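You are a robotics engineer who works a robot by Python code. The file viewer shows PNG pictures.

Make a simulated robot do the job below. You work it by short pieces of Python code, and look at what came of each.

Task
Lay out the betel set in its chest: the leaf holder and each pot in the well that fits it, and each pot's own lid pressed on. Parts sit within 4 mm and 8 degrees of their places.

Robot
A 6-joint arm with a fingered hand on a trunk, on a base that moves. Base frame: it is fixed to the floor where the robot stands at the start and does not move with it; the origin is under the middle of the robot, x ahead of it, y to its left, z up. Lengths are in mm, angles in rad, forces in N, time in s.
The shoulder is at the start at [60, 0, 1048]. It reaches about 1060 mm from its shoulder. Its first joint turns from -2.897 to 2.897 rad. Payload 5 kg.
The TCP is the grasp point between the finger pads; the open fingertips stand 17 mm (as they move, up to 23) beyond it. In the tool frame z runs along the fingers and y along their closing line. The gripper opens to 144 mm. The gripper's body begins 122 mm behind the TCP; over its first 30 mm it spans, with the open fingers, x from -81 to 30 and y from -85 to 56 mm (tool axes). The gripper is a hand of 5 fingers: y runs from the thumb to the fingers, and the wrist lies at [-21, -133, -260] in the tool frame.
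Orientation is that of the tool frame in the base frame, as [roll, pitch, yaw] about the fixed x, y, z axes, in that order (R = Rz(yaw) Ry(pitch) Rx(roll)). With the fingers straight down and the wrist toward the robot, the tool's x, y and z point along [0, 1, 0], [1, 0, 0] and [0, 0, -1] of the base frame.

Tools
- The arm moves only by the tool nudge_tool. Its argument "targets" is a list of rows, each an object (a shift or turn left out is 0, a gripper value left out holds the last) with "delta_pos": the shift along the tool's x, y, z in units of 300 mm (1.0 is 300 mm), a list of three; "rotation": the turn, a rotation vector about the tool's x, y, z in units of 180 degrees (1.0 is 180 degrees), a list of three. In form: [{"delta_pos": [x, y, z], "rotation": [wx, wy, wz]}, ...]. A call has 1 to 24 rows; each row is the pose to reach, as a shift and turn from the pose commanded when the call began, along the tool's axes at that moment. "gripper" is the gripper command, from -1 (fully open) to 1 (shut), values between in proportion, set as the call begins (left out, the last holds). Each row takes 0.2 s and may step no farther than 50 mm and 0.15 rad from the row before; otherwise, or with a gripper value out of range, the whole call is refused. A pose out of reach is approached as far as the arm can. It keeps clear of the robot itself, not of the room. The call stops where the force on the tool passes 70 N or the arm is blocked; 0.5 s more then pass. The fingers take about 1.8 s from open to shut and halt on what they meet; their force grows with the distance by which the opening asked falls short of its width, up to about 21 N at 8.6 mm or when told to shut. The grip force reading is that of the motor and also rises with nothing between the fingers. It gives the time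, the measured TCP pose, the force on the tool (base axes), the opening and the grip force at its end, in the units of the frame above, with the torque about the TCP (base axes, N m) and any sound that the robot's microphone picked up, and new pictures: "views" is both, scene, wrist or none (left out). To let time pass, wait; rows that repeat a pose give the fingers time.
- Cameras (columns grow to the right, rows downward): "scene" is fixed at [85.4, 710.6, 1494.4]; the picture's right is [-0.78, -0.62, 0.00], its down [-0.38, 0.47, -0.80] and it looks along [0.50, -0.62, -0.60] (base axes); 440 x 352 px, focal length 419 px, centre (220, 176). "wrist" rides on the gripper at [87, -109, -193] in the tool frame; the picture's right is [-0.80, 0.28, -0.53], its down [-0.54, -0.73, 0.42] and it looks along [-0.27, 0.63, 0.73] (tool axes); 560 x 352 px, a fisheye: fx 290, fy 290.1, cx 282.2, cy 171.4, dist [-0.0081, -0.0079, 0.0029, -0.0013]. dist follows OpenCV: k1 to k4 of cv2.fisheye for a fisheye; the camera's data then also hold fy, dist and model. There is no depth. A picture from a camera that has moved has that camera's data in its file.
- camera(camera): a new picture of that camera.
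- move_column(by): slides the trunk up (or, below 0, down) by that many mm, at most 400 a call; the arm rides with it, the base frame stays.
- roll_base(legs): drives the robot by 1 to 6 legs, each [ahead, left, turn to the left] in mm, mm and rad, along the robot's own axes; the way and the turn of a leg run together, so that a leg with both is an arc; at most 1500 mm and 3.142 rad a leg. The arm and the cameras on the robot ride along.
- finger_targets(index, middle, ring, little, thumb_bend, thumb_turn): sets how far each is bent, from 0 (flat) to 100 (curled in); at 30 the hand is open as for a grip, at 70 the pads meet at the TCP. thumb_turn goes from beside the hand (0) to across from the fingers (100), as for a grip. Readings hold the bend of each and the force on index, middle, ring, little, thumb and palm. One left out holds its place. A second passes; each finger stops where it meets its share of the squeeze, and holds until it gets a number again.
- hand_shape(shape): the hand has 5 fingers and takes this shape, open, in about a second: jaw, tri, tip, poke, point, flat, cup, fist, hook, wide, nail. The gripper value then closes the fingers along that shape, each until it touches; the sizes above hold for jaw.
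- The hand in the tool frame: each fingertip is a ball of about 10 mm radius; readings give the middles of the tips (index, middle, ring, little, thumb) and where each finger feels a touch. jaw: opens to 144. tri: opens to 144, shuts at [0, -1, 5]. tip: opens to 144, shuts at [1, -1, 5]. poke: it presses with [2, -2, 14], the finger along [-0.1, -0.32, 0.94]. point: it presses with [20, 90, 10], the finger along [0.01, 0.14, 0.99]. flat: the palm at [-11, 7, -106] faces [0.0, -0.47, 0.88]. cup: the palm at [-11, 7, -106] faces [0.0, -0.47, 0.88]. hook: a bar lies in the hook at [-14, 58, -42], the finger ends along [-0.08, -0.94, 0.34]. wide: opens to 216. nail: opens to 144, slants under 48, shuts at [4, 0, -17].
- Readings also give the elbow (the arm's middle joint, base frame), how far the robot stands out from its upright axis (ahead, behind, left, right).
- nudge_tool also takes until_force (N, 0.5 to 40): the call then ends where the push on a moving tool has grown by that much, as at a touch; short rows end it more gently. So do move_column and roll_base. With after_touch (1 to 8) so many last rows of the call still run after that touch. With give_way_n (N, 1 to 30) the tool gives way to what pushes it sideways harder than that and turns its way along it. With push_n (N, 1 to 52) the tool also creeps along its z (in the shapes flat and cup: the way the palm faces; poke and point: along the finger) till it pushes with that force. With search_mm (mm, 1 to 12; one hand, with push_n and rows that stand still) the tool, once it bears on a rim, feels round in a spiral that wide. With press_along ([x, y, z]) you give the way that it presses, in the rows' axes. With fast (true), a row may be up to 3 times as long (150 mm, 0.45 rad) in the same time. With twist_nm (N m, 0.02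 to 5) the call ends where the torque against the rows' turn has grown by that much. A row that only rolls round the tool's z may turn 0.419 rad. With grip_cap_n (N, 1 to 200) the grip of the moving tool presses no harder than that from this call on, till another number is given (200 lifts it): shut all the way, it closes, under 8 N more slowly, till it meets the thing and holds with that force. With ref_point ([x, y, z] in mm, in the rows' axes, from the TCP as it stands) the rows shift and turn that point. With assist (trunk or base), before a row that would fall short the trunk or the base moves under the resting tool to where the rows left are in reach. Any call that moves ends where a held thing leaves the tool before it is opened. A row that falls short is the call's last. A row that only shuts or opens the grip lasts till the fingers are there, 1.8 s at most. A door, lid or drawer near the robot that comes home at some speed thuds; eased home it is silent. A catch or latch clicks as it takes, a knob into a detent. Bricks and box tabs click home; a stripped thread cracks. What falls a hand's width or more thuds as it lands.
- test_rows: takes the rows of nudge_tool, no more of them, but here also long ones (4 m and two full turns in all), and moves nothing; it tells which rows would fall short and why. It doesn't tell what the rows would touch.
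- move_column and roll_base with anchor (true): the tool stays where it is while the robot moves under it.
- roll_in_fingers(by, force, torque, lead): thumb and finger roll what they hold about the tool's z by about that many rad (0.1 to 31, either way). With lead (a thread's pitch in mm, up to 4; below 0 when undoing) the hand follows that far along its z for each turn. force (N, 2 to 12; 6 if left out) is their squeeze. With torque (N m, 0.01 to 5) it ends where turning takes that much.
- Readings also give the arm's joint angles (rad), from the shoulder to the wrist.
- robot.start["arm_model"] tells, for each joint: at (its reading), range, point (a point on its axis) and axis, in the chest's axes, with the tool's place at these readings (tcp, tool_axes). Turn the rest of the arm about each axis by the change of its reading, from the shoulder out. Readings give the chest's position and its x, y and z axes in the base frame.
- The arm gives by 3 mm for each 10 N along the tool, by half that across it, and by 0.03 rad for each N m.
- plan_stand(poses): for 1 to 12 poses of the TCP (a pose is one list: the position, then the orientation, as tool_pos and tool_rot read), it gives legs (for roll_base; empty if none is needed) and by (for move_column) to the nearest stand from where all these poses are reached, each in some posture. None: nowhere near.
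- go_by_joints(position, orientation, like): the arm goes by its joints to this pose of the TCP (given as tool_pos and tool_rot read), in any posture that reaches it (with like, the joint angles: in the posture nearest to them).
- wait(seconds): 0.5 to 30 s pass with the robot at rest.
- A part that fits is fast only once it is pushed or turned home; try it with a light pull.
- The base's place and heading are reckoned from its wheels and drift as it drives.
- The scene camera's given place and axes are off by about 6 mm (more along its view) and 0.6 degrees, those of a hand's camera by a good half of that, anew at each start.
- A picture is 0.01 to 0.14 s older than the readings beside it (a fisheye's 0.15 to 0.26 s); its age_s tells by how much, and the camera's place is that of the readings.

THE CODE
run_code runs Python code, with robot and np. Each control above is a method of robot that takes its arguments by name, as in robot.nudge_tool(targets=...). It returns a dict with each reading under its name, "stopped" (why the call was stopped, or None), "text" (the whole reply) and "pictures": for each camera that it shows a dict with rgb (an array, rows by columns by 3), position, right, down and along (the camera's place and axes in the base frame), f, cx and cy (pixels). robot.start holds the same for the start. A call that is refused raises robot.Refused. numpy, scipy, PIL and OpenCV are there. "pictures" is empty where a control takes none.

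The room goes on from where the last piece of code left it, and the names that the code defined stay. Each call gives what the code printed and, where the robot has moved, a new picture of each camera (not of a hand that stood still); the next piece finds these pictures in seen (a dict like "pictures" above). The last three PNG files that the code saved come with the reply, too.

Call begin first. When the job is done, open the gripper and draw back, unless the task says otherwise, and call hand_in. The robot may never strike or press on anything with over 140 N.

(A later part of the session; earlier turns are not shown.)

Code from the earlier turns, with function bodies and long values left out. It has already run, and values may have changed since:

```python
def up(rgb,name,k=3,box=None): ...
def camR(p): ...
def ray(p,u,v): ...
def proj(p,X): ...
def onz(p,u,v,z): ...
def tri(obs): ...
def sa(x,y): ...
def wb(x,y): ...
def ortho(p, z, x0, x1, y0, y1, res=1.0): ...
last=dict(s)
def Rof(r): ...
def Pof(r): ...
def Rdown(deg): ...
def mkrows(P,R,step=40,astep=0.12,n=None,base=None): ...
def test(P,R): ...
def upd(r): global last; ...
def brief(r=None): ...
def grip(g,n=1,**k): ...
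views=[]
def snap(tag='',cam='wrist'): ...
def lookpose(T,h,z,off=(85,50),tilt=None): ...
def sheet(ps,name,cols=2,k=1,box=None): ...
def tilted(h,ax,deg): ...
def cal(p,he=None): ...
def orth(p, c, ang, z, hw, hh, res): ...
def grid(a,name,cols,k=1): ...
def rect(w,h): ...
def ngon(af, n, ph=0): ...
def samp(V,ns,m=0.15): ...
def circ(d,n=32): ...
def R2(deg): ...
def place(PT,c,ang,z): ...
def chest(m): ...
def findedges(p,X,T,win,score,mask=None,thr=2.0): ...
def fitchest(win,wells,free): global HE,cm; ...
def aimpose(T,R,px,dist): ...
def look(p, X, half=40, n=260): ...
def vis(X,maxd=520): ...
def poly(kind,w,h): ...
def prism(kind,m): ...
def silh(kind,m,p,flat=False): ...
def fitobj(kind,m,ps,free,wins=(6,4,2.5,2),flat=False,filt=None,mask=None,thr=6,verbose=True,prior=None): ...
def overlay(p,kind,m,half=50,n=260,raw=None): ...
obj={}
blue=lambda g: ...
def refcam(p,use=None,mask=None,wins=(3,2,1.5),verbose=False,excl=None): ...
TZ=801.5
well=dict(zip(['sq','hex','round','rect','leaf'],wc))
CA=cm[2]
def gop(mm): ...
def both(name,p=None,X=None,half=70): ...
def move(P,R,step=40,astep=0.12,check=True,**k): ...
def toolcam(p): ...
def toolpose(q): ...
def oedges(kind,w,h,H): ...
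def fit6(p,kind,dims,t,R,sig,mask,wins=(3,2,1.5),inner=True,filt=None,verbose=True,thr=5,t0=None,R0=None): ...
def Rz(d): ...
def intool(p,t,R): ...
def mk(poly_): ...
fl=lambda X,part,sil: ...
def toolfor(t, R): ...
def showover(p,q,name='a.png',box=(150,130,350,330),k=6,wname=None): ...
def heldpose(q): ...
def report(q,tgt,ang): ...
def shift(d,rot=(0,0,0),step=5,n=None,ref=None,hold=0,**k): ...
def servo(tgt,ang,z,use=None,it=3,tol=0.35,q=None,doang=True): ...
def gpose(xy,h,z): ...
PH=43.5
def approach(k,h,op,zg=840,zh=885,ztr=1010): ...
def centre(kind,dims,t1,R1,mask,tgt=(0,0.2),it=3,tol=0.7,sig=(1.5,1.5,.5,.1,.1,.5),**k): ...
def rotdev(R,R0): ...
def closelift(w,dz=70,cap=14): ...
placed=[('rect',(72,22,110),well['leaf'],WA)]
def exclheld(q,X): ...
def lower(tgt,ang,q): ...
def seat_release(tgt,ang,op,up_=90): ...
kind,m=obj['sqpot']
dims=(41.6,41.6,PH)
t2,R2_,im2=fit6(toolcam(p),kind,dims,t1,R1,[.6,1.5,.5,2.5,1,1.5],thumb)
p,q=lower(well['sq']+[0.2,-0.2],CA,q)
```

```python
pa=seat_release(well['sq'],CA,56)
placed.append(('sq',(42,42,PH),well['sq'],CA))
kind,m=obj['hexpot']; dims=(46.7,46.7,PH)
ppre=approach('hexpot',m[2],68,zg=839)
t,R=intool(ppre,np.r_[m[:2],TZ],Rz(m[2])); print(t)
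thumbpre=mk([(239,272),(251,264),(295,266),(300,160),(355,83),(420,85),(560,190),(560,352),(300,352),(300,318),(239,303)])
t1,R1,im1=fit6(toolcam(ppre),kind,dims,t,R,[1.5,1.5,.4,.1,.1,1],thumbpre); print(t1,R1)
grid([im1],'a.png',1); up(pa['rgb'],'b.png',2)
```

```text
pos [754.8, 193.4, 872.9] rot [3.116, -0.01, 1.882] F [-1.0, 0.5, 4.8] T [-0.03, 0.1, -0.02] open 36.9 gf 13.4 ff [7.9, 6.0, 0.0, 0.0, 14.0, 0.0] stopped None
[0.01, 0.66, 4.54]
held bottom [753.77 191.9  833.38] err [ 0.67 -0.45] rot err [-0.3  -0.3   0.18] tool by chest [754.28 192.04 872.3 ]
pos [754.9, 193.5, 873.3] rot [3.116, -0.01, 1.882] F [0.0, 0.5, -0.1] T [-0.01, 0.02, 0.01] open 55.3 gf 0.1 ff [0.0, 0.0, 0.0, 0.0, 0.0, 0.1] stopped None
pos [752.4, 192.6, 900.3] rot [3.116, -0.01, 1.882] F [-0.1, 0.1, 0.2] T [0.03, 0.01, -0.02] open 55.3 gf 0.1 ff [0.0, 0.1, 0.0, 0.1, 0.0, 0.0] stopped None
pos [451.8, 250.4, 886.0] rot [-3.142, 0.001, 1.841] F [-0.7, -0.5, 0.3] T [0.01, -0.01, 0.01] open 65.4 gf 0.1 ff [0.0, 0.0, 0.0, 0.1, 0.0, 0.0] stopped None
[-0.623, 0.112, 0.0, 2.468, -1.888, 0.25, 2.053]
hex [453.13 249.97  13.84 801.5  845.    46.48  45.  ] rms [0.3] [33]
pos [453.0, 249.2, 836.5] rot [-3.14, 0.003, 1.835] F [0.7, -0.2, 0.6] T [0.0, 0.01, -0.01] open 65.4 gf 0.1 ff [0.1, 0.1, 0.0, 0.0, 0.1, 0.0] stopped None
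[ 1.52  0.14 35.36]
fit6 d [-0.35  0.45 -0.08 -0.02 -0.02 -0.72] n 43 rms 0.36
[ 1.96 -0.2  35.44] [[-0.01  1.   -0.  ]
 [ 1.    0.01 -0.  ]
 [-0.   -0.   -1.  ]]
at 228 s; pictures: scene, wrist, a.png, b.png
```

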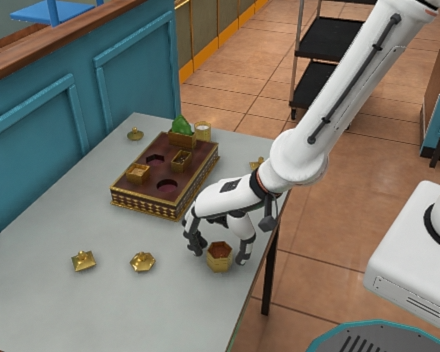

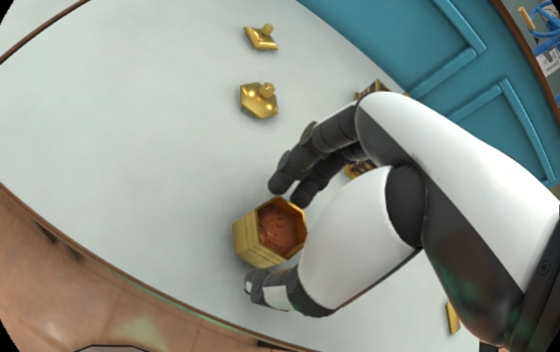

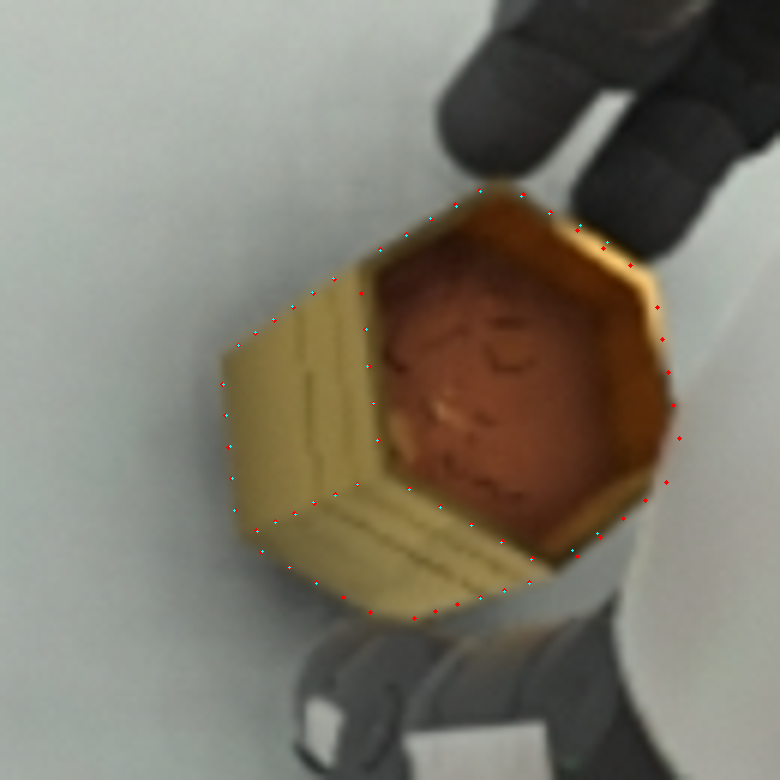

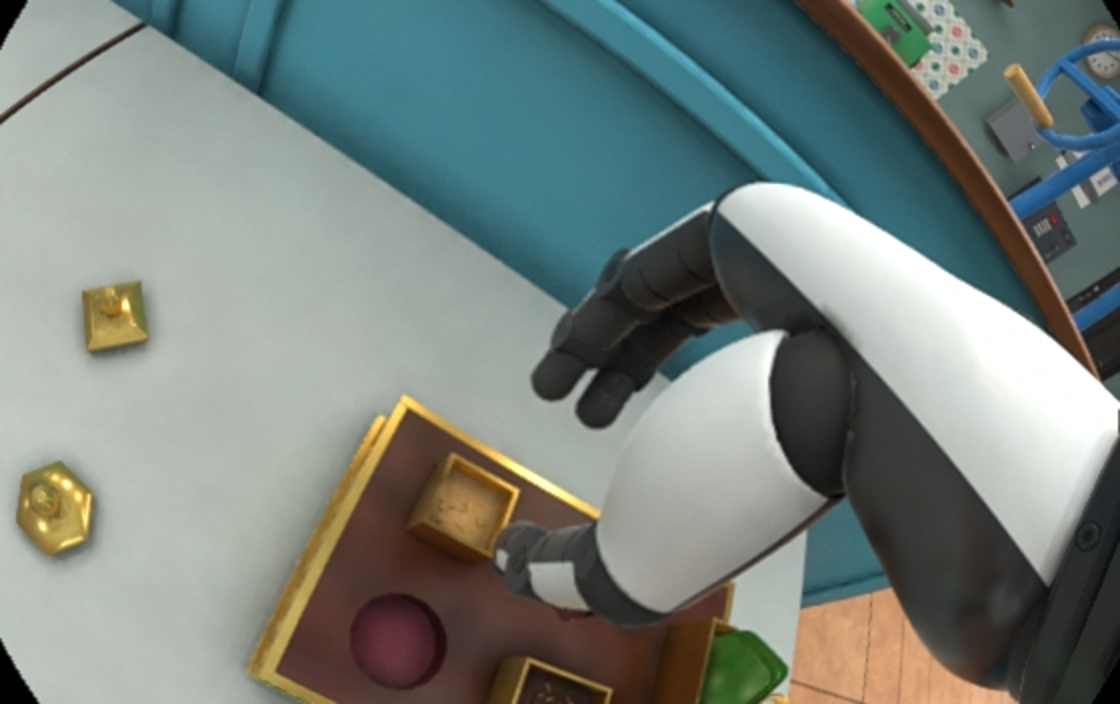

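```python
d=np.array([t1[0],t1[1]+0.8,t1[2]-37.8]); shift(Rof(last)@d,until_force=3); p=snap('pre')
t1,R1,im1=fit6(toolcam(p),kind,dims,t1-d,R1,[1.5,1.5,.6,.1,.1,.5],thumbpre); print(t1)
t1,R1,im=centre(kind,dims,t1,R1,thumbpre,tgt=(0,-0.8))
p=closelift(47)
thumb=mk([(245,258),(257,251),(295,251),(300,160),(355,83),(420,85),(560,190),(560,352),(300,352),(300,305),(245,290)])
t2,R2_,im2=fit6(toolcam(p),kind,dims,t1,R1,[1,1.5,.5,2.5,2.5,2],thumb); print(t2,rotdev(R2_,R1),R2_)
grid([im if im is not None else im1,im2],'a.png',2)
```

```text
fit6 d [ 0.24  0.23 -0.2  -0.02 -0.02 -0.13] n 38 rms 0.34
[ 0.22 -0.55 38.  ]
pos [454.5, 250.2, 839.0] rot [-3.14, 0.003, 1.835] F [0.2, -0.5, -1.0] T [-0.01, 0.03, -0.03] open 42.2 gf 5.3 ff [3.2, 1.4, 0.0, 0.0, 4.8, 0.0] stopped None
pos [454.7, 250.3, 839.0] rot [-3.14, 0.003, 1.835] F [-1.5, -0.4, 0.2] T [-0.02, -0.04, -0.03] open 40.3 gf 14.1 ff [7.3, 5.5, 0.1, 0.0, 12.8, 0.1] stopped None
[[12.9, 28.3, 6.5], [-11.5, 29.4, 5.6], [-35.1, -7.2, -91.5], [-52.5, -8.4, -100.4], [0.4, -33.1, 4.5]] [[13.2, 21.6, 6.0], [-13.5, 22.4, 5.1], None, None, [0.0, -25.1, 4.1]]
pos [453.8, 250.5, 909.6] rot [-3.14, 0.003, 1.835] F [-0.8, 0.5, -1.7] T [-0.01, 0.02, -0.01] open 40.2 gf 14.2 ff [7.3, 5.6, 0.0, 0.1, 12.8, 0.0] stopped None
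[-0.13, -0.07, -1.77] [[12.9, 28.3, 6.5], [-11.5, 29.4, 5.6], [-34.8, -6.2, -94.2], [-52.5, -8.4, -100.4], [0.4, -33.1, 4.5]] [[12.8, 22.3, 6.2], [-12.2, 22.7, 5.8], None, None, [-0.2, -25.1, 3.9]]
fit6 d [-1.01 -0.12 -0.01 -0.01  0.03  1.78] n 45 rms 0.24
[ 0.1  -1.58 38.02] [ 0.03 -0.02 -1.78] [[ 0.02  1.   -0.  ]
 [ 1.   -0.02 -0.  ]
 [-0.   -0.   -1.  ]]
at 235 s; pictures: scene, wrist, a.png
```

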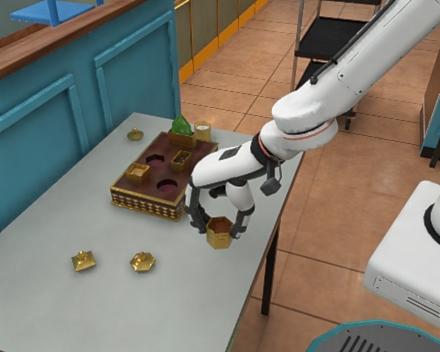

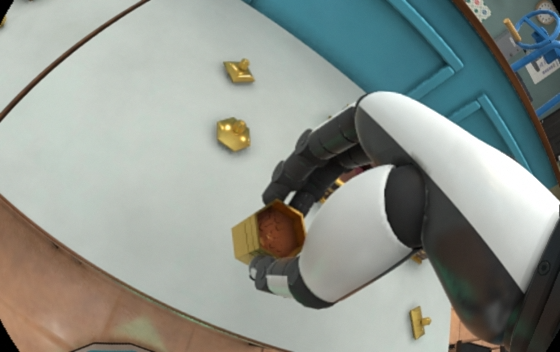

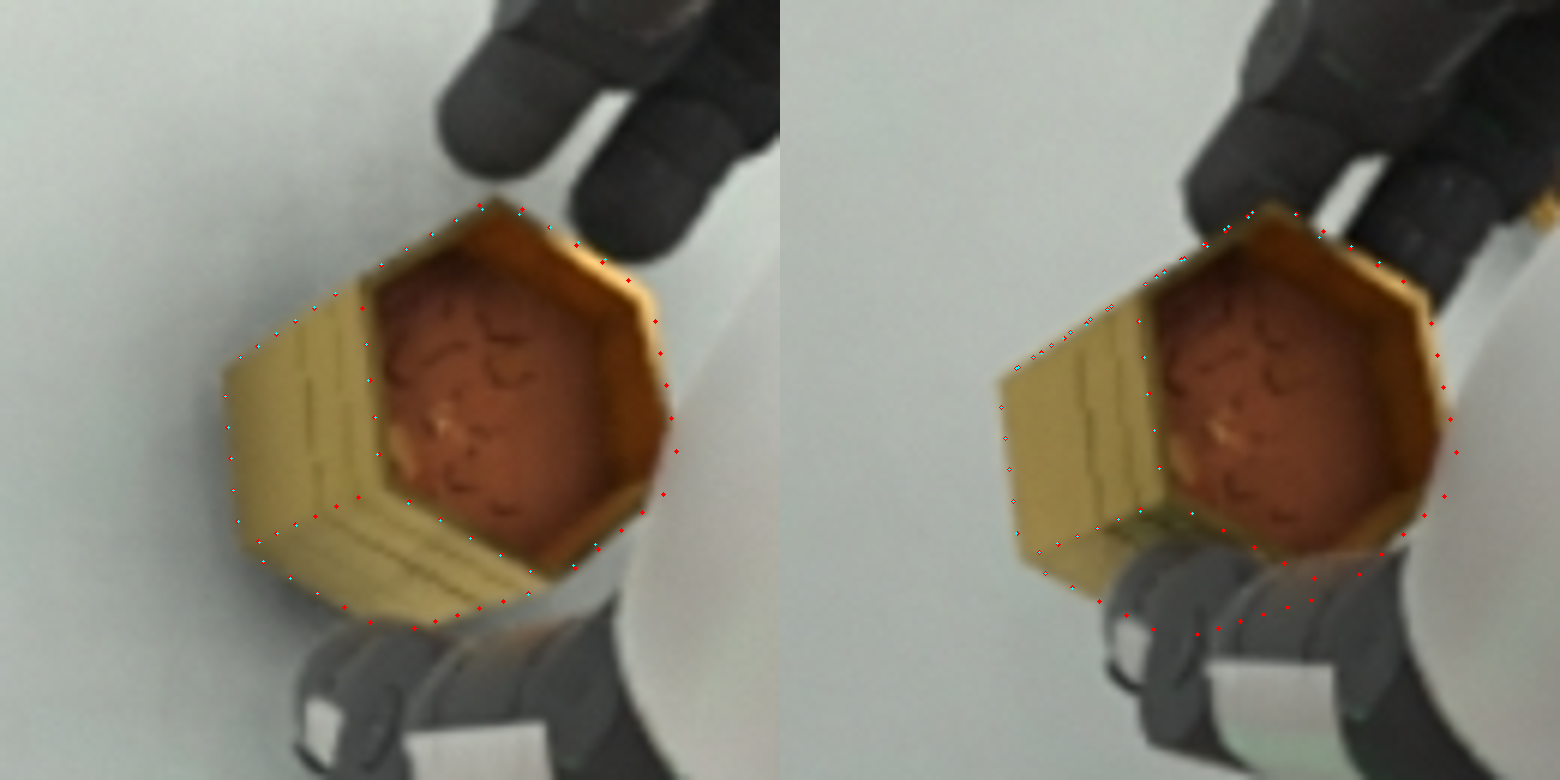

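```python
hand_t,hand_R=t2,R2_; held=(kind,dims); HA=CA+60
shift([0,0,45],step=15)
move(*toolfor([*well['hex'],915],Rz(HA)),step=25,astep=.08)
move(*toolfor([*well['hex'],861],Rz(HA)),step=10,until_force=3); brief()
p,q=servo(well['hex'],HA,853.5,it=3,tol=.5); showover(p,q)
```

```text
pos [781.0, 110.8, 899.8] rot [3.14, 0.003, 1.334] F [0.8, -0.2, -1.6] T [0.0, -0.03, 0.01] open 39.7 gf 14.4 ff [7.5, 5.7, 0.0, 0.1, 13.1, 0.0] stopped None
refcam [ 0.98 -0.9  -0.19 -0.02 -0.03 -0.44] n 69 rms 0.24
held bottom [780.07 110.96 861.73] err [1.37 0.36] rot err [-0.19 -0.18 -0.  ] tool by chest [781.55 110.68 899.75]
refcam [0.41 1.69 0.2  0.51 0.05 1.78] n 60 rms 0.21
held bottom [776.8  111.12 853.87] err [-1.9   0.51] rot err [-0.13 -0.2  -0.02] tool by chest [778.27 110.8  891.89]
refcam [ 1.99  1.67 -0.38  1.72 -0.24  0.31] n 60 rms 0.21
held bottom [779.11 110.8  853.9 ] err [0.41 0.19] rot err [-0.12 -0.21 -0.05] tool by chest [780.57 110.47 891.92]
at 246 s; pictures: scene, wrist, a.png
```

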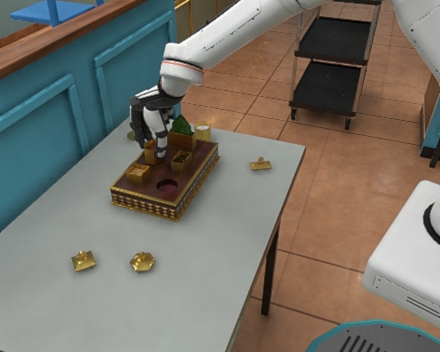

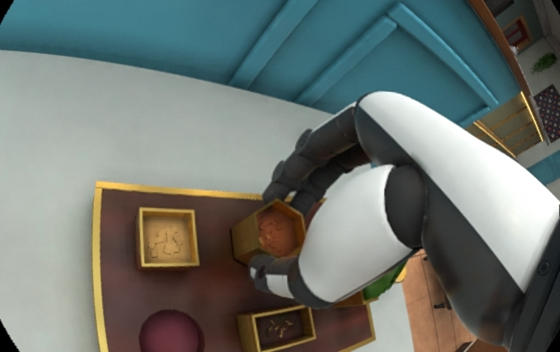

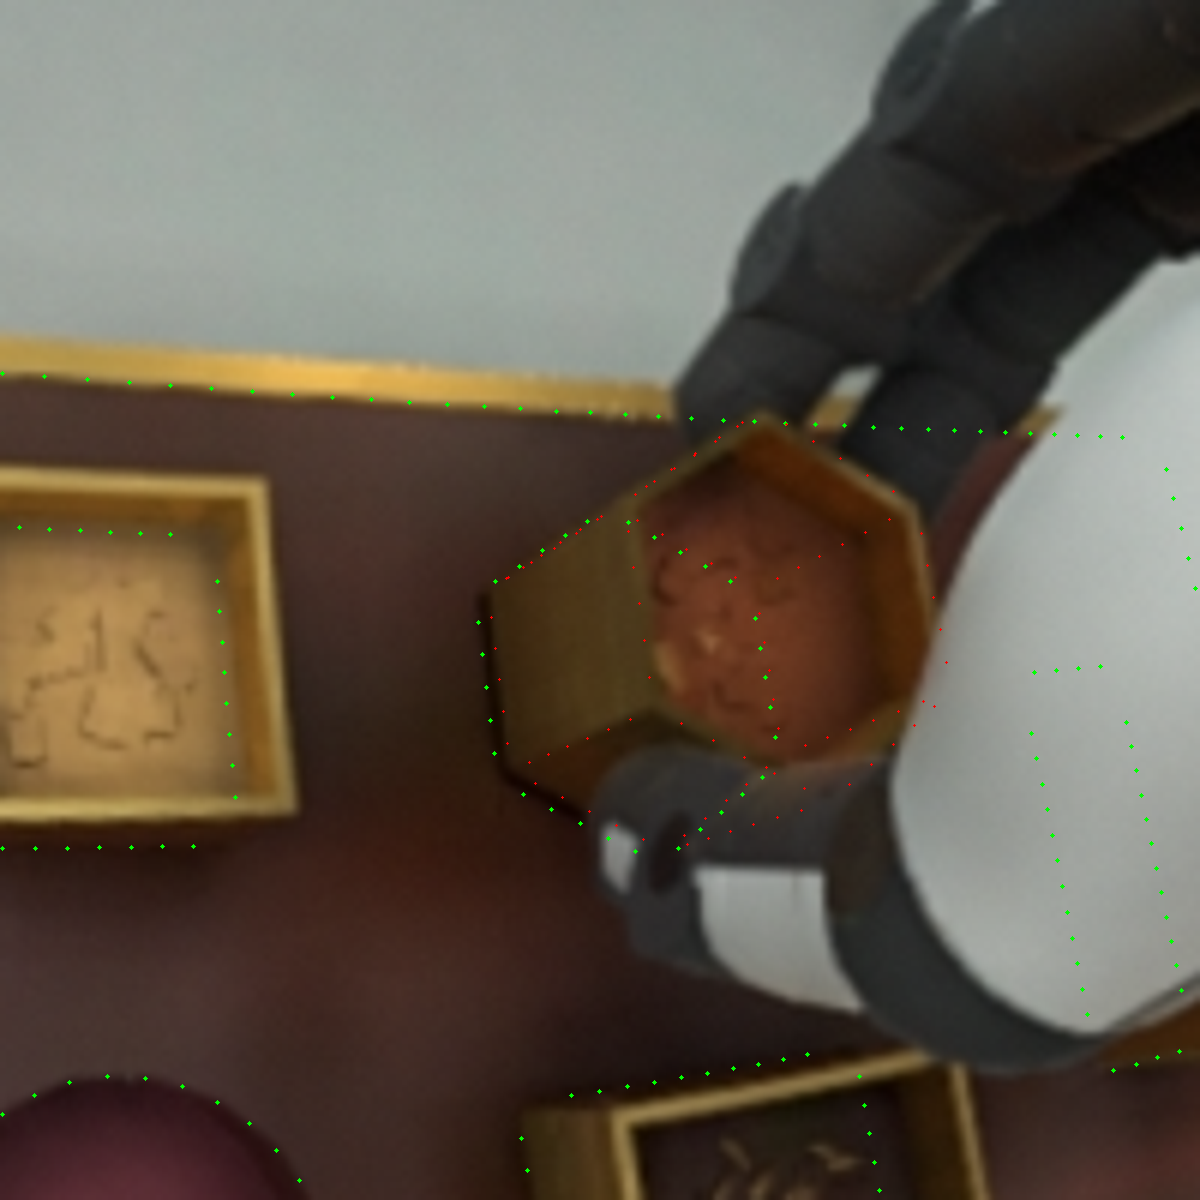

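```python
p,q=lower(well['hex'],HA,q)
```

```text
pos [780.7, 110.2, 884.2] rot [3.14, 0.003, 1.335] F [-1.2, 0.4, -0.9] T [0.0, 0.02, 0.01] open 39.5 gf 13.9 ff [7.4, 5.6, 0.1, 0.0, 13.7, 0.0] stopped None
[-0.94, 0.05, -1.41]
held bottom [779.83 110.71 846.01] err [1.13 0.1 ] rot err [-0.05 -0.32  0.01] tool by chest [781.22 110.34 884.03]
STOP stopped in row 11: the force on the tool changed by as much as was asked; the commanded pose now lies on the row's line, as far along as the tool got
pos [780.2, 110.6, 874.0] rot [3.138, 0.002, 1.334] F [-0.2, 0.3, 0.6] T [0.02, -0.01, 0.02] open 39.5 gf 14.1 ff [7.7, 5.7, 0.0, 0.0, 13.5, 0.0] stopped stopped in row 11: the force on the tool changed by as much as was asked; the commanded pose now lies on the row's line, as far along as the tool got
[-0.2, -0.41, 0.67]
held bottom [779.69 110.73 835.25] err [0.99 0.13] rot err [-0.1  -0.23  0.01] tool by chest [781.14 110.39 873.27]
at 252 s; pictures: scene, wrist, a.png
```

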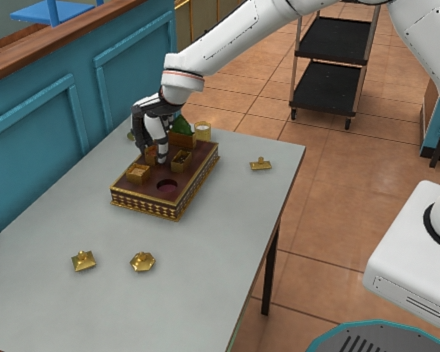

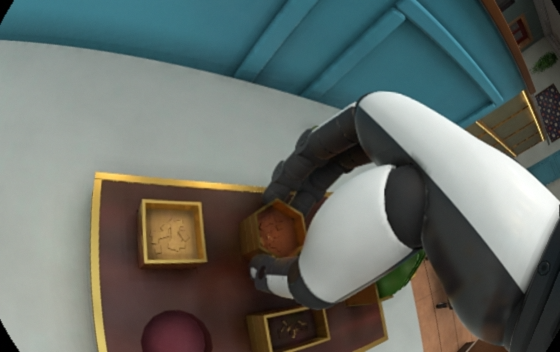

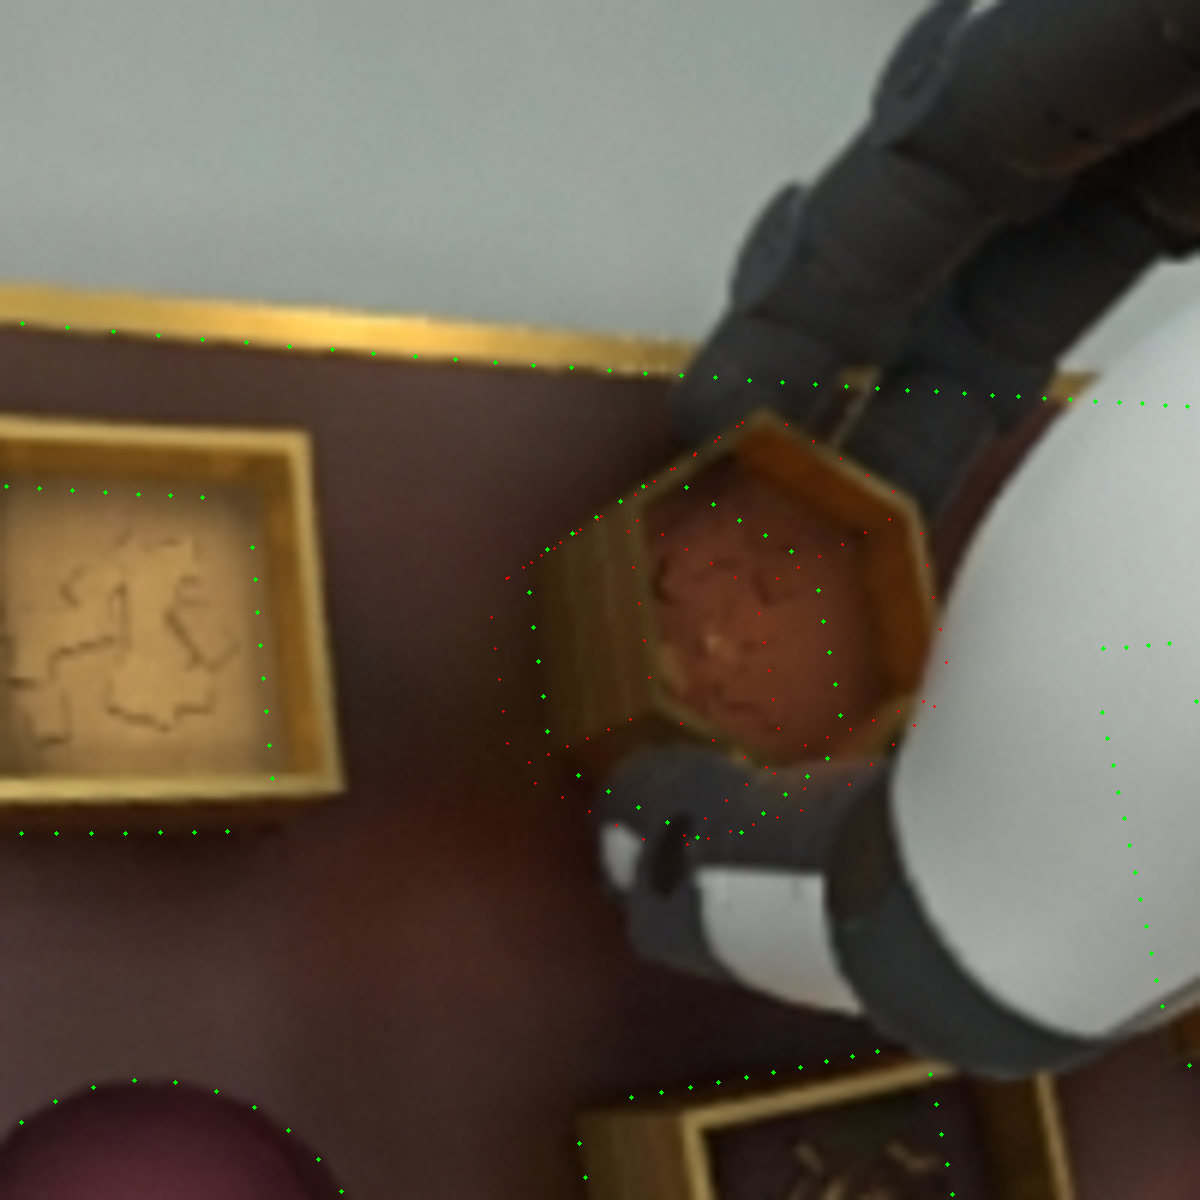

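```python
pa=seat_release(well['hex'],HA,58,up_=110)
placed.append(('hex',(47,47,PH),well['hex'],CA))
kind,m=obj['roundpot']; dims=(49.8,49.8,PH)
ppre=approach('roundpot',0,71,zg=839.5)
t,R=intool(ppre,np.r_[m[:2],TZ],Rz(0)); print(t)
t1,R1,im1=fit6(toolcam(ppre),kind,dims,t,R,[1.5,1.5,.4,.1,.1,.01],thumbpre); print(t1,R1)
grid([im1],'a.png',1); up(pa['rgb'],'b.png',2)
```

```text
STOP stopped in row 4: the force on the tool changed by as much as was asked; the commanded pose now lies on the row's line, as far along as the tool got
pos [780.4, 110.4, 873.6] rot [3.132, 0.002, 1.336] F [-1.5, -0.5, 0.5] T [-0.04, -0.02, 0.05] open 40.8 gf 14.5 ff [8.0, 5.5, 0.1, 0.1, 14.4, 0.0] stopped stopped in row 4: the force on the tool changed by as much as was asked; the commanded pose now lies on the row's line, as far along as the tool got
[-1.22, -0.22, 0.49]
held bottom [779.95 110.37 835.28] err [ 1.25 -0.24] rot err [-0.18 -0.41  0.04] tool by chest [781.28 110.08 873.3 ]
pos [780.6, 110.4, 873.5] rot [3.137, 0.005, 1.336] F [-0.1, 0.1, 0.1] T [-0.01, -0.02, 0.0] open 59.9 gf 0.1 ff [0.0, 0.1, 0.0, 0.0, 0.0, 0.1] stopped None
pos [780.7, 110.7, 902.8] rot [3.137, 0.003, 1.336] F [-0.1, -1.0, 0.0] T [0.0, 0.0, -0.03] open 59.9 gf 0.1 ff [0.0, 0.0, 0.1, 0.0, 0.0, 0.0] stopped None
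pos [798.0, -107.7, 886.5] rot [-3.14, 0.004, 1.572] F [-0.2, 0.0, 0.5] T [0.0, 0.03, -0.02] open 69.6 gf 0.1 ff [0.0, 0.0, 0.0, 0.0, 0.0, 0.0] stopped None
[0.211, 0.731, 0.0, 1.48, 0.319, 0.37, -0.66]
round [ 800.4  -108.06    0.    801.5   845.     49.25   49.  ] rms [0.46] [28]
pos [800.6, -107.9, 840.0] rot [3.14, -0.005, 1.574] F [0.0, -0.1, 0.2] T [0.03, -0.01, 0.0] open 69.6 gf 0.0 ff [0.1, 0.1, 0.0, 0.1, 0.0, 0.0] stopped None
[-0.33  0.09 35.42]
fit6 d [-2.14  0.68 -0.43 -0.02 -0.01 -0.  ] n 26 rms 0.31
[ 0.34 -2.05 35.85] [[-0.    1.    0.01]
 [ 1.    0.    0.  ]
 [ 0.    0.01 -1.  ]]
at 268 s; pictures: scene, wrist, a.png, b.png
```

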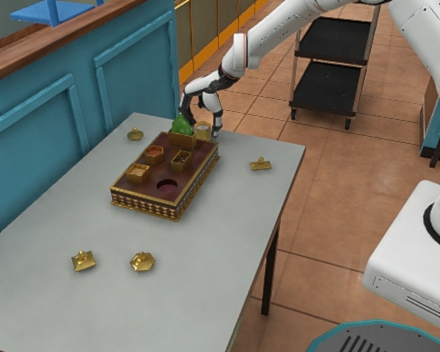

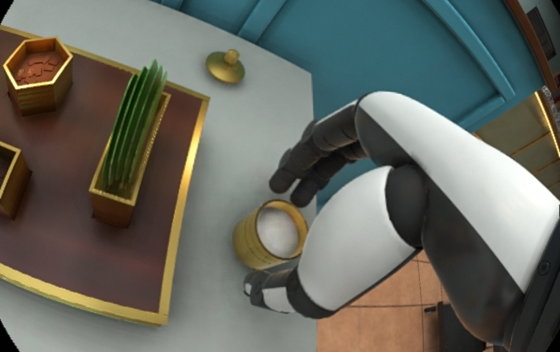

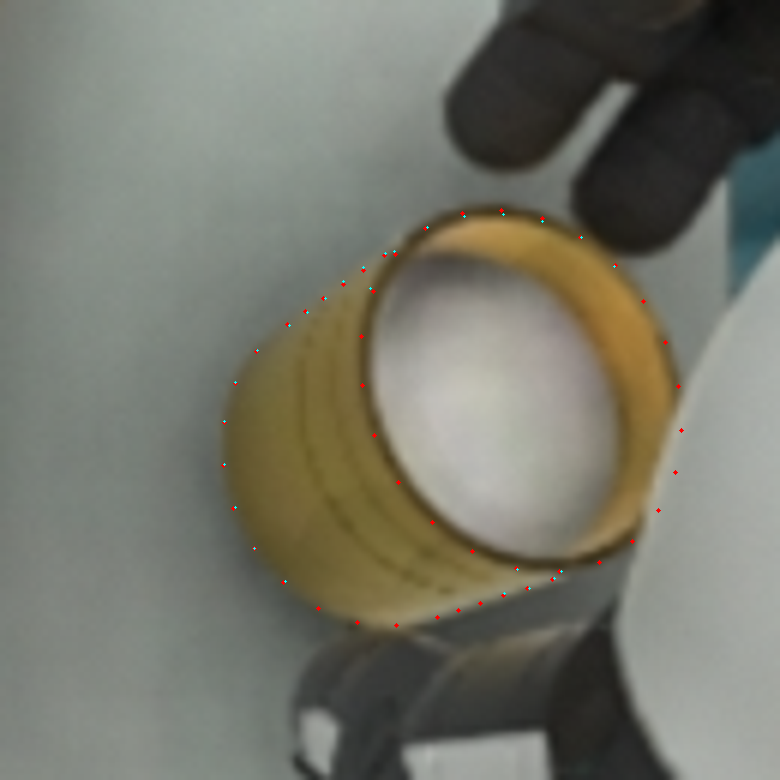

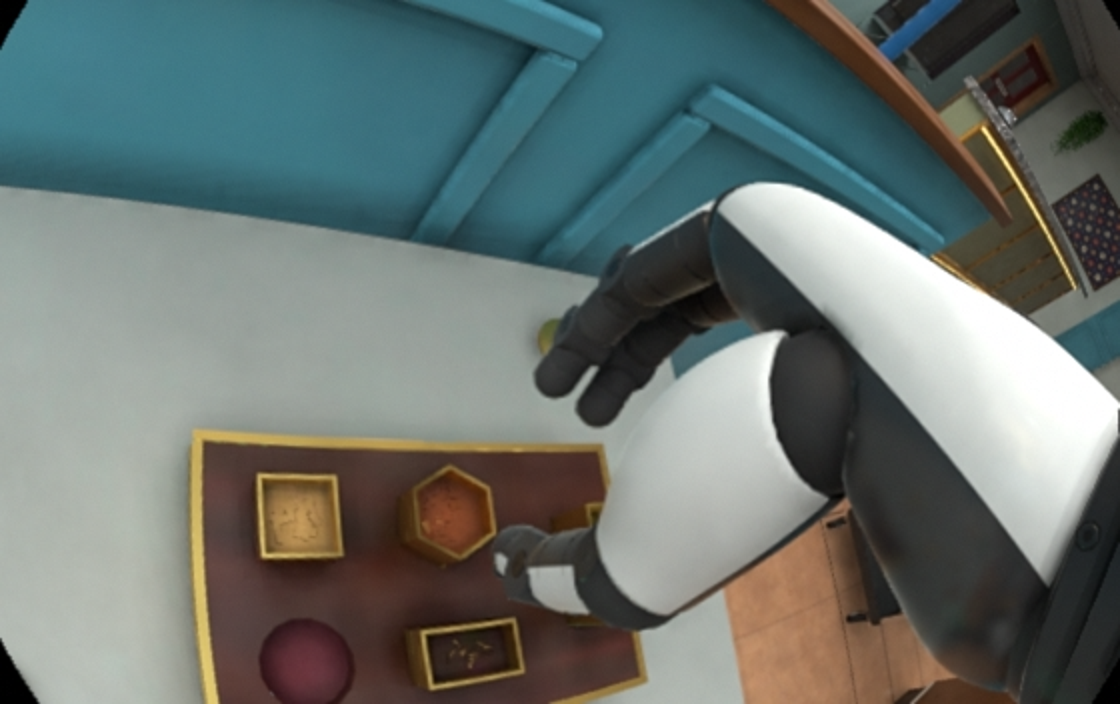

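```python
D=np.array([toolpose(cal(v))[0]-v['tp'] for v in views]); print(D.std(0),D[-12:])
p=snap('pre'); print(toolpose(cal(p))[0],p['tp']); q=refcam(p,excl=lambda q,X:exclheld(q,X),verbose=True); print(toolpose(q)[0])
```

```text
[0.73 0.85 0.86] [[ 0.58 -0.67  0.36]
 [ 0.6   0.85  0.06]
 [ 0.03  0.79  2.21]
 [ 0.57 -0.55 -0.32]
 [-0.44  0.06  0.7 ]
 [-1.22  1.16 -0.71]
 [-0.17  1.18 -0.16]
 [ 0.91  0.55 -0.77]
 [ 0.59  0.64 -0.59]
 [ 0.06 -0.01 -0.63]
 [ 1.32 -0.49 -0.17]
 [-0.06 -0.5  -3.08]]
[ 800.54 -108.41  836.93] [ 800.6 -107.9  840. ]
refcam [ 2.   -0.67  0.45  0.86 -1.24 -0.17] n 50 rms 0.17
[ 801.91 -108.01  838.08]
at 268 s; pictures: scene, wrist
```

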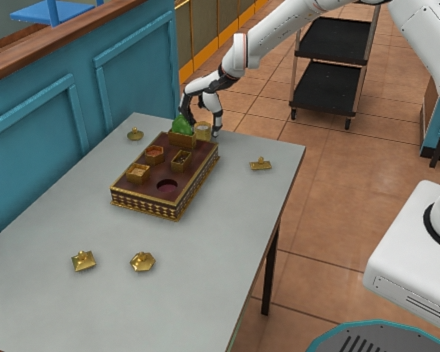

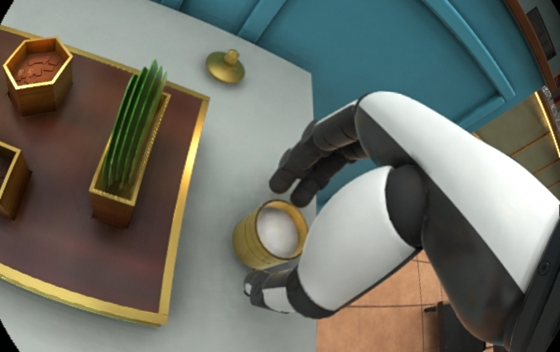

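```python
Pq,Rq=toolpose(q); t=Rq.T@(np.r_[m[:2],TZ]-Pq); R=Rq.T@Rz(0)
t1,R1,im1=fit6(toolcam(p),kind,dims,t,R,[1.5,1.5,.3,.1,.1,.01],thumbpre); print(t1)
d=np.array([t1[0],t1[1]+0.6,t1[2]-38]); shift(Rof(last)@d,until_force=3); p=snap('pre')
q=refcam(p,excl=exclheld,verbose=True); Pq,Rq=toolpose(q); t=Rq.T@(np.r_[m[:2],TZ]-Pq); R=Rq.T@Rz(0)
t1,R1,im1=fit6(toolcam(p),kind,dims,t,R,[1.5,1.5,.3,.1,.1,.01],thumbpre); print(t1)
t1,R1,im=centre(kind,dims,t1,R1,thumbpre,tgt=(0,-0.6),tol=1.0)
p=closelift(50,dz=80)
t2,R2_,im2=fit6(toolcam(p),kind,dims,t1,R1,[1,1.5,.5,2.5,2.5,.01],thumb); print(t2,rotdev(R2_,R1),R2_)
grid([im if im is not None else im1,im2],'a.png',2)
```

```text
fit6 d [-0.48  0.86 -0.04 -0.   -0.01 -0.  ] n 26 rms 0.24
[ 0.09 -1.81 36.61]
refcam [-0.57 -0.15  0.93 -0.06 -0.04  0.78] n 52 rms 0.16
fit6 d [-0.17  0.74  0.01 -0.   -0.02 -0.  ] n 27 rms 0.26
[-0.4  -0.73 39.1 ]
pos [799.9, -107.9, 840.5] rot [3.14, -0.005, 1.574] F [-0.2, -0.2, 0.8] T [0.03, 0.02, 0.01] open 45.2 gf 4.6 ff [2.9, 1.8, 0.1, 0.0, 4.7, 0.0] stopped None
pos [799.9, -108.0, 840.6] rot [3.14, -0.005, 1.574] F [0.2, 0.5, -0.1] T [-0.02, -0.02, 0.02] open 43.2 gf 13.7 ff [7.0, 5.6, 0.0, 0.0, 12.8, 0.0] stopped None
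[[12.8, 30.7, 6.3], [-12.1, 31.4, 4.5], [-35.7, -5.8, -92.2], [-53.3, -7.4, -100.0], [0.6, -32.9, 4.6]] [[9.2, 23.9, 6.1], [-10.2, 24.4, 5.7], None, None, [1.2, -24.3, 4.3]]
pos [798.7, -107.8, 921.6] rot [3.14, -0.005, 1.574] F [-0.6, -0.1, -0.7] T [0.04, 0.01, 0.03] open 43.1 gf 13.9 ff [7.0, 5.5, 0.0, 0.0, 12.7, 0.0] stopped None
[-0.14, 0.01, -1.61] [[12.8, 30.7, 6.3], [-12.1, 31.4, 4.5], [-35.7, -5.8, -92.2], [-53.3, -7.4, -100.0], [0.6, -32.9, 4.6]] [[9.5, 23.4, 6.1], [-10.0, 24.1, 5.1], None, None, [0.3, -24.1, 4.0]]
fit6 d [1.95 0.05 0.19 0.16 2.79 0.  ] n 26 rms 0.25
[-0.26 -0.31 38.87] [2.79 0.17 0.01] [[-0.    1.    0.  ]
 [ 1.    0.    0.05]
 [ 0.05  0.   -1.  ]]
at 277 s; pictures: scene, wrist, a.png
```

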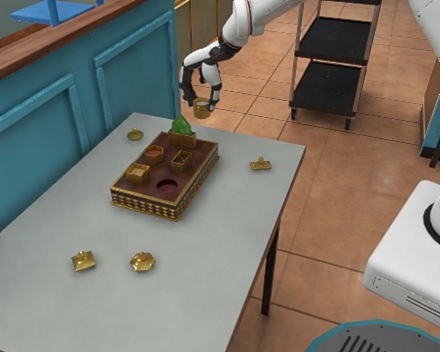

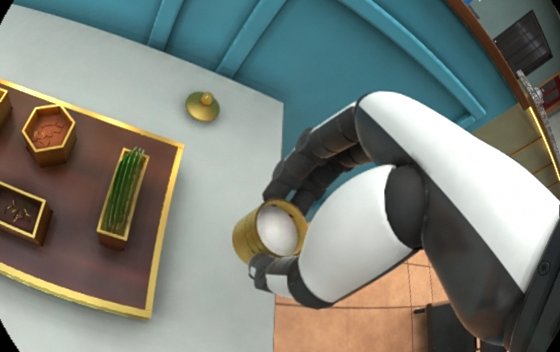

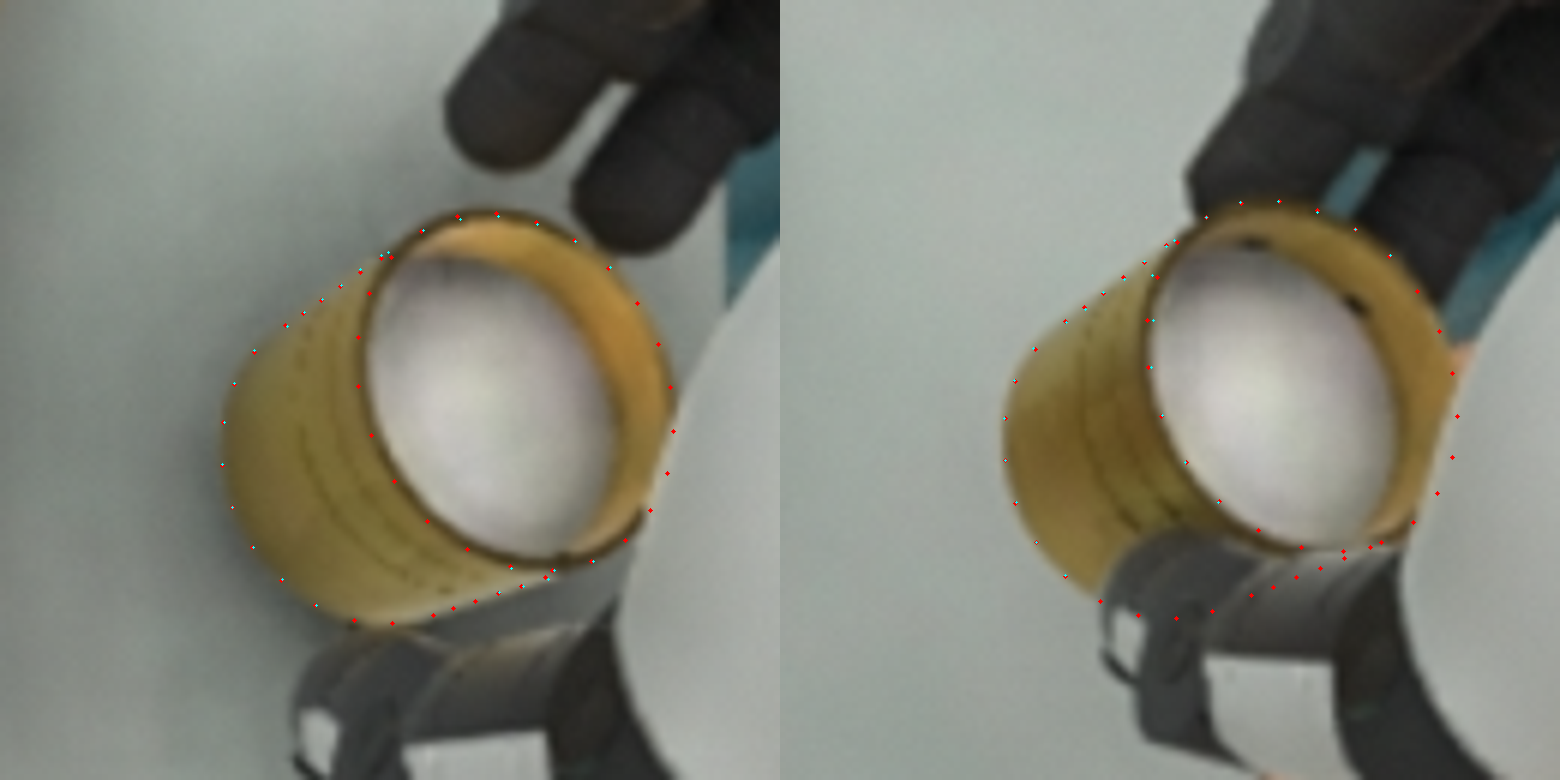

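```python
hand_t,hand_R=t2,R2_; held=(kind,dims); RA=-27.5
move(*toolfor([800,-108,970],Rz(0)),step=15)
move(*toolfor([*well['round'],965],Rz(RA)),step=25,astep=.08)
move(*toolfor([*well['round'],895],Rz(RA)),step=15)
move(*toolfor([*well['round'],861],Rz(RA)),step=10,until_force=3); brief()
p,q=servo(well['round'],RA,853.5,it=3,tol=.5); showover(p,q)
```

```text
pos [676.7, 170.5, 902.1] rot [3.091, -0.003, 1.093] F [0.3, -0.3, -1.3] T [0.0, 0.01, 0.01] open 41.5 gf 13.9 ff [7.5, 5.0, 0.1, 0.1, 12.2, 0.0] stopped None
refcam [-0.37  1.1  -0.47  1.77  0.05  0.34] n 65 rms 0.15
held bottom [677.   168.67 863.79] err [-1.84 -0.31] rot err [ 0.07 -0.16 -0.05] tool by chest [675.53 169.55 902.62]
refcam [-0.66  0.32 -1.28  0.22  0.35  0.78] n 56 rms 0.13
held bottom [678.55 169.41 853.56] err [-0.29  0.43] rot err [-0.1  -0.06 -0.14] tool by chest [677.15 170.4  892.39]
refcam [-1.44  0.4  -1.2   0.96  0.27  1.45] n 56 rms 0.15
held bottom [679.44 168.89 853.66] err [ 0.6  -0.09] rot err [-0.01 -0.16 -0.14] tool by chest [677.97 169.82 892.49]
refcam [-0.84  0.95 -0.61  0.64  0.33  0.51] n 56 rms 0.15
held bottom [678.81 168.6  853.25] err [-0.03 -0.38] rot err [-0.04 -0.14 -0.09] tool by chest [677.36 169.55 892.08]
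at 289 s; pictures: scene, wrist, a.png
```

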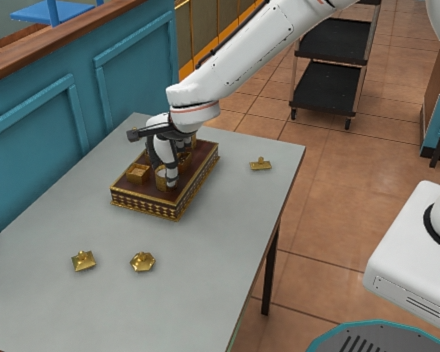

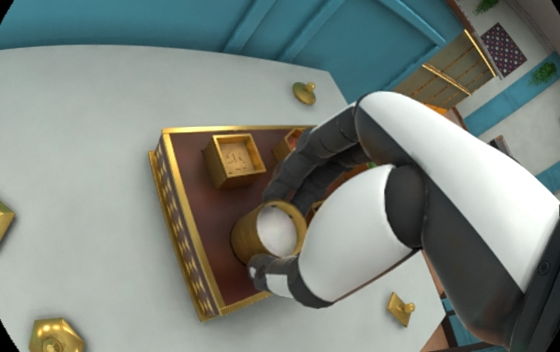

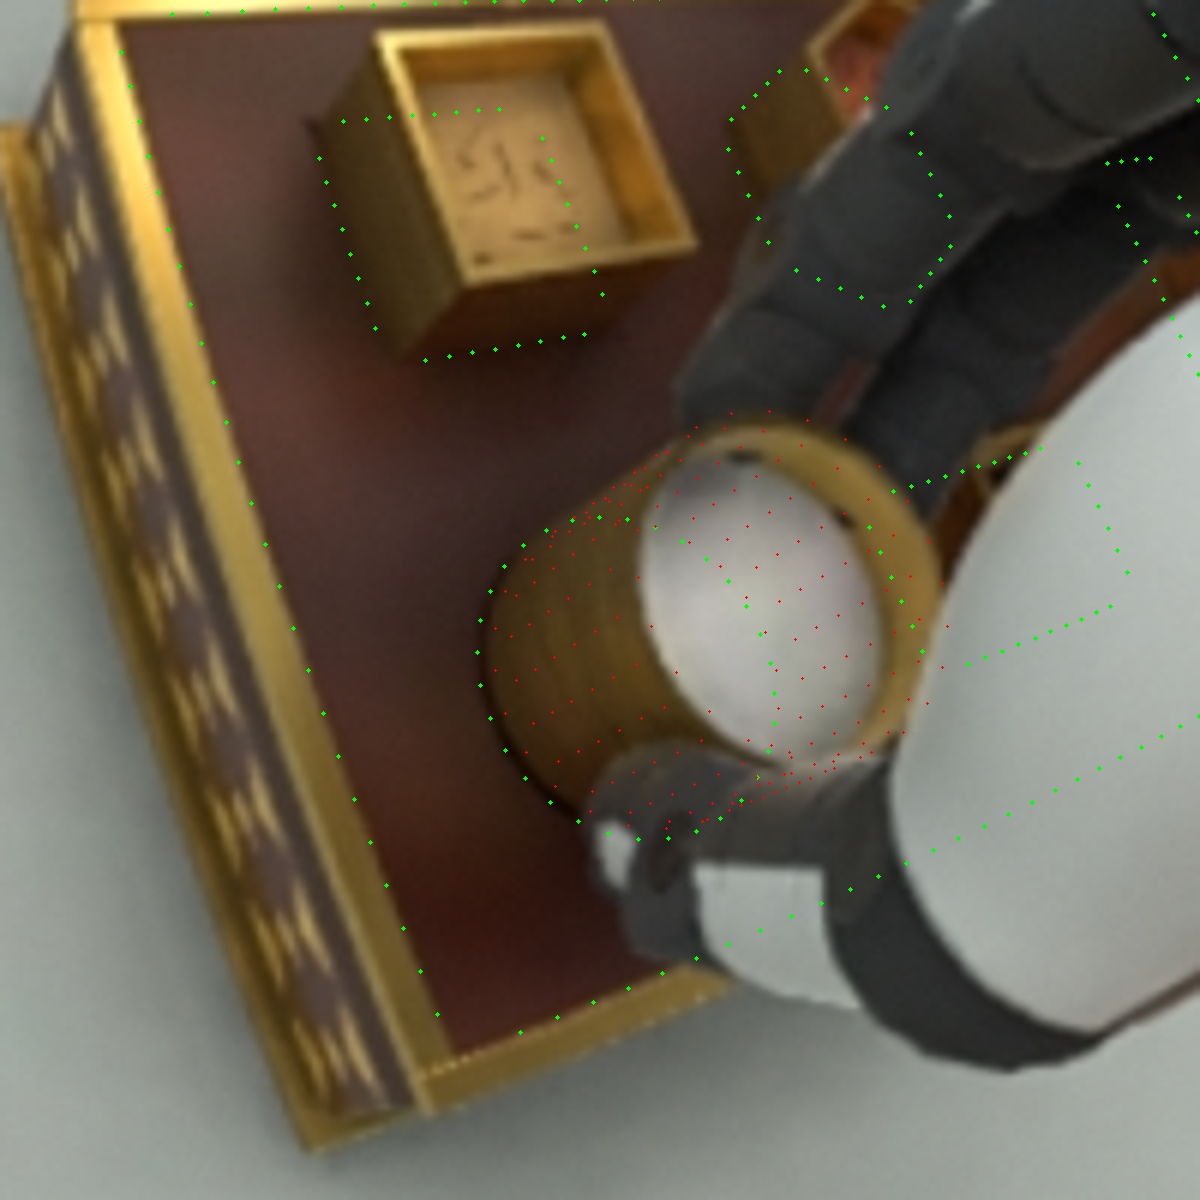

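```python
p,q=lower(well['round'],RA,q)
```

```text
pos [675.7, 172.3, 886.0] rot [3.089, -0.004, 1.094] F [0.0, 0.6, -2.4] T [-0.02, 0.06, 0.01] open 41.9 gf 14.2 ff [7.8, 6.2, 0.0, 0.0, 13.3, 0.1] stopped None
[-0.07, -0.04, -1.82]
held bottom [677.87 169.44 846.25] err [-0.97  0.46] rot err [-0.09 -0.19 -0.01] tool by chest [676.38 170.43 885.07]
STOP stopped in row 10: the force on the tool changed by as much as was asked; the commanded pose now lies on the row's line, as far along as the tool got
pos [677.1, 170.6, 873.9] rot [3.09, -0.003, 1.091] F [-1.0, -0.2, 0.5] T [0.03, 0.04, -0.02] open 42.5 gf 14.1 ff [7.8, 6.4, 0.1, 0.1, 13.5, 0.0] stopped stopped in row 10: the force on the tool changed by as much as was asked; the commanded pose now lies on the row's line, as far along as the tool got
[-0.45, -0.44, 0.58]
held bottom [679.3  169.5  836.01] err [0.45 0.52] rot err [ 0.05 -0.1  -0.05] tool by chest [677.87 170.39 874.84]
at 294 s; pictures: scene, wrist, a.png
```

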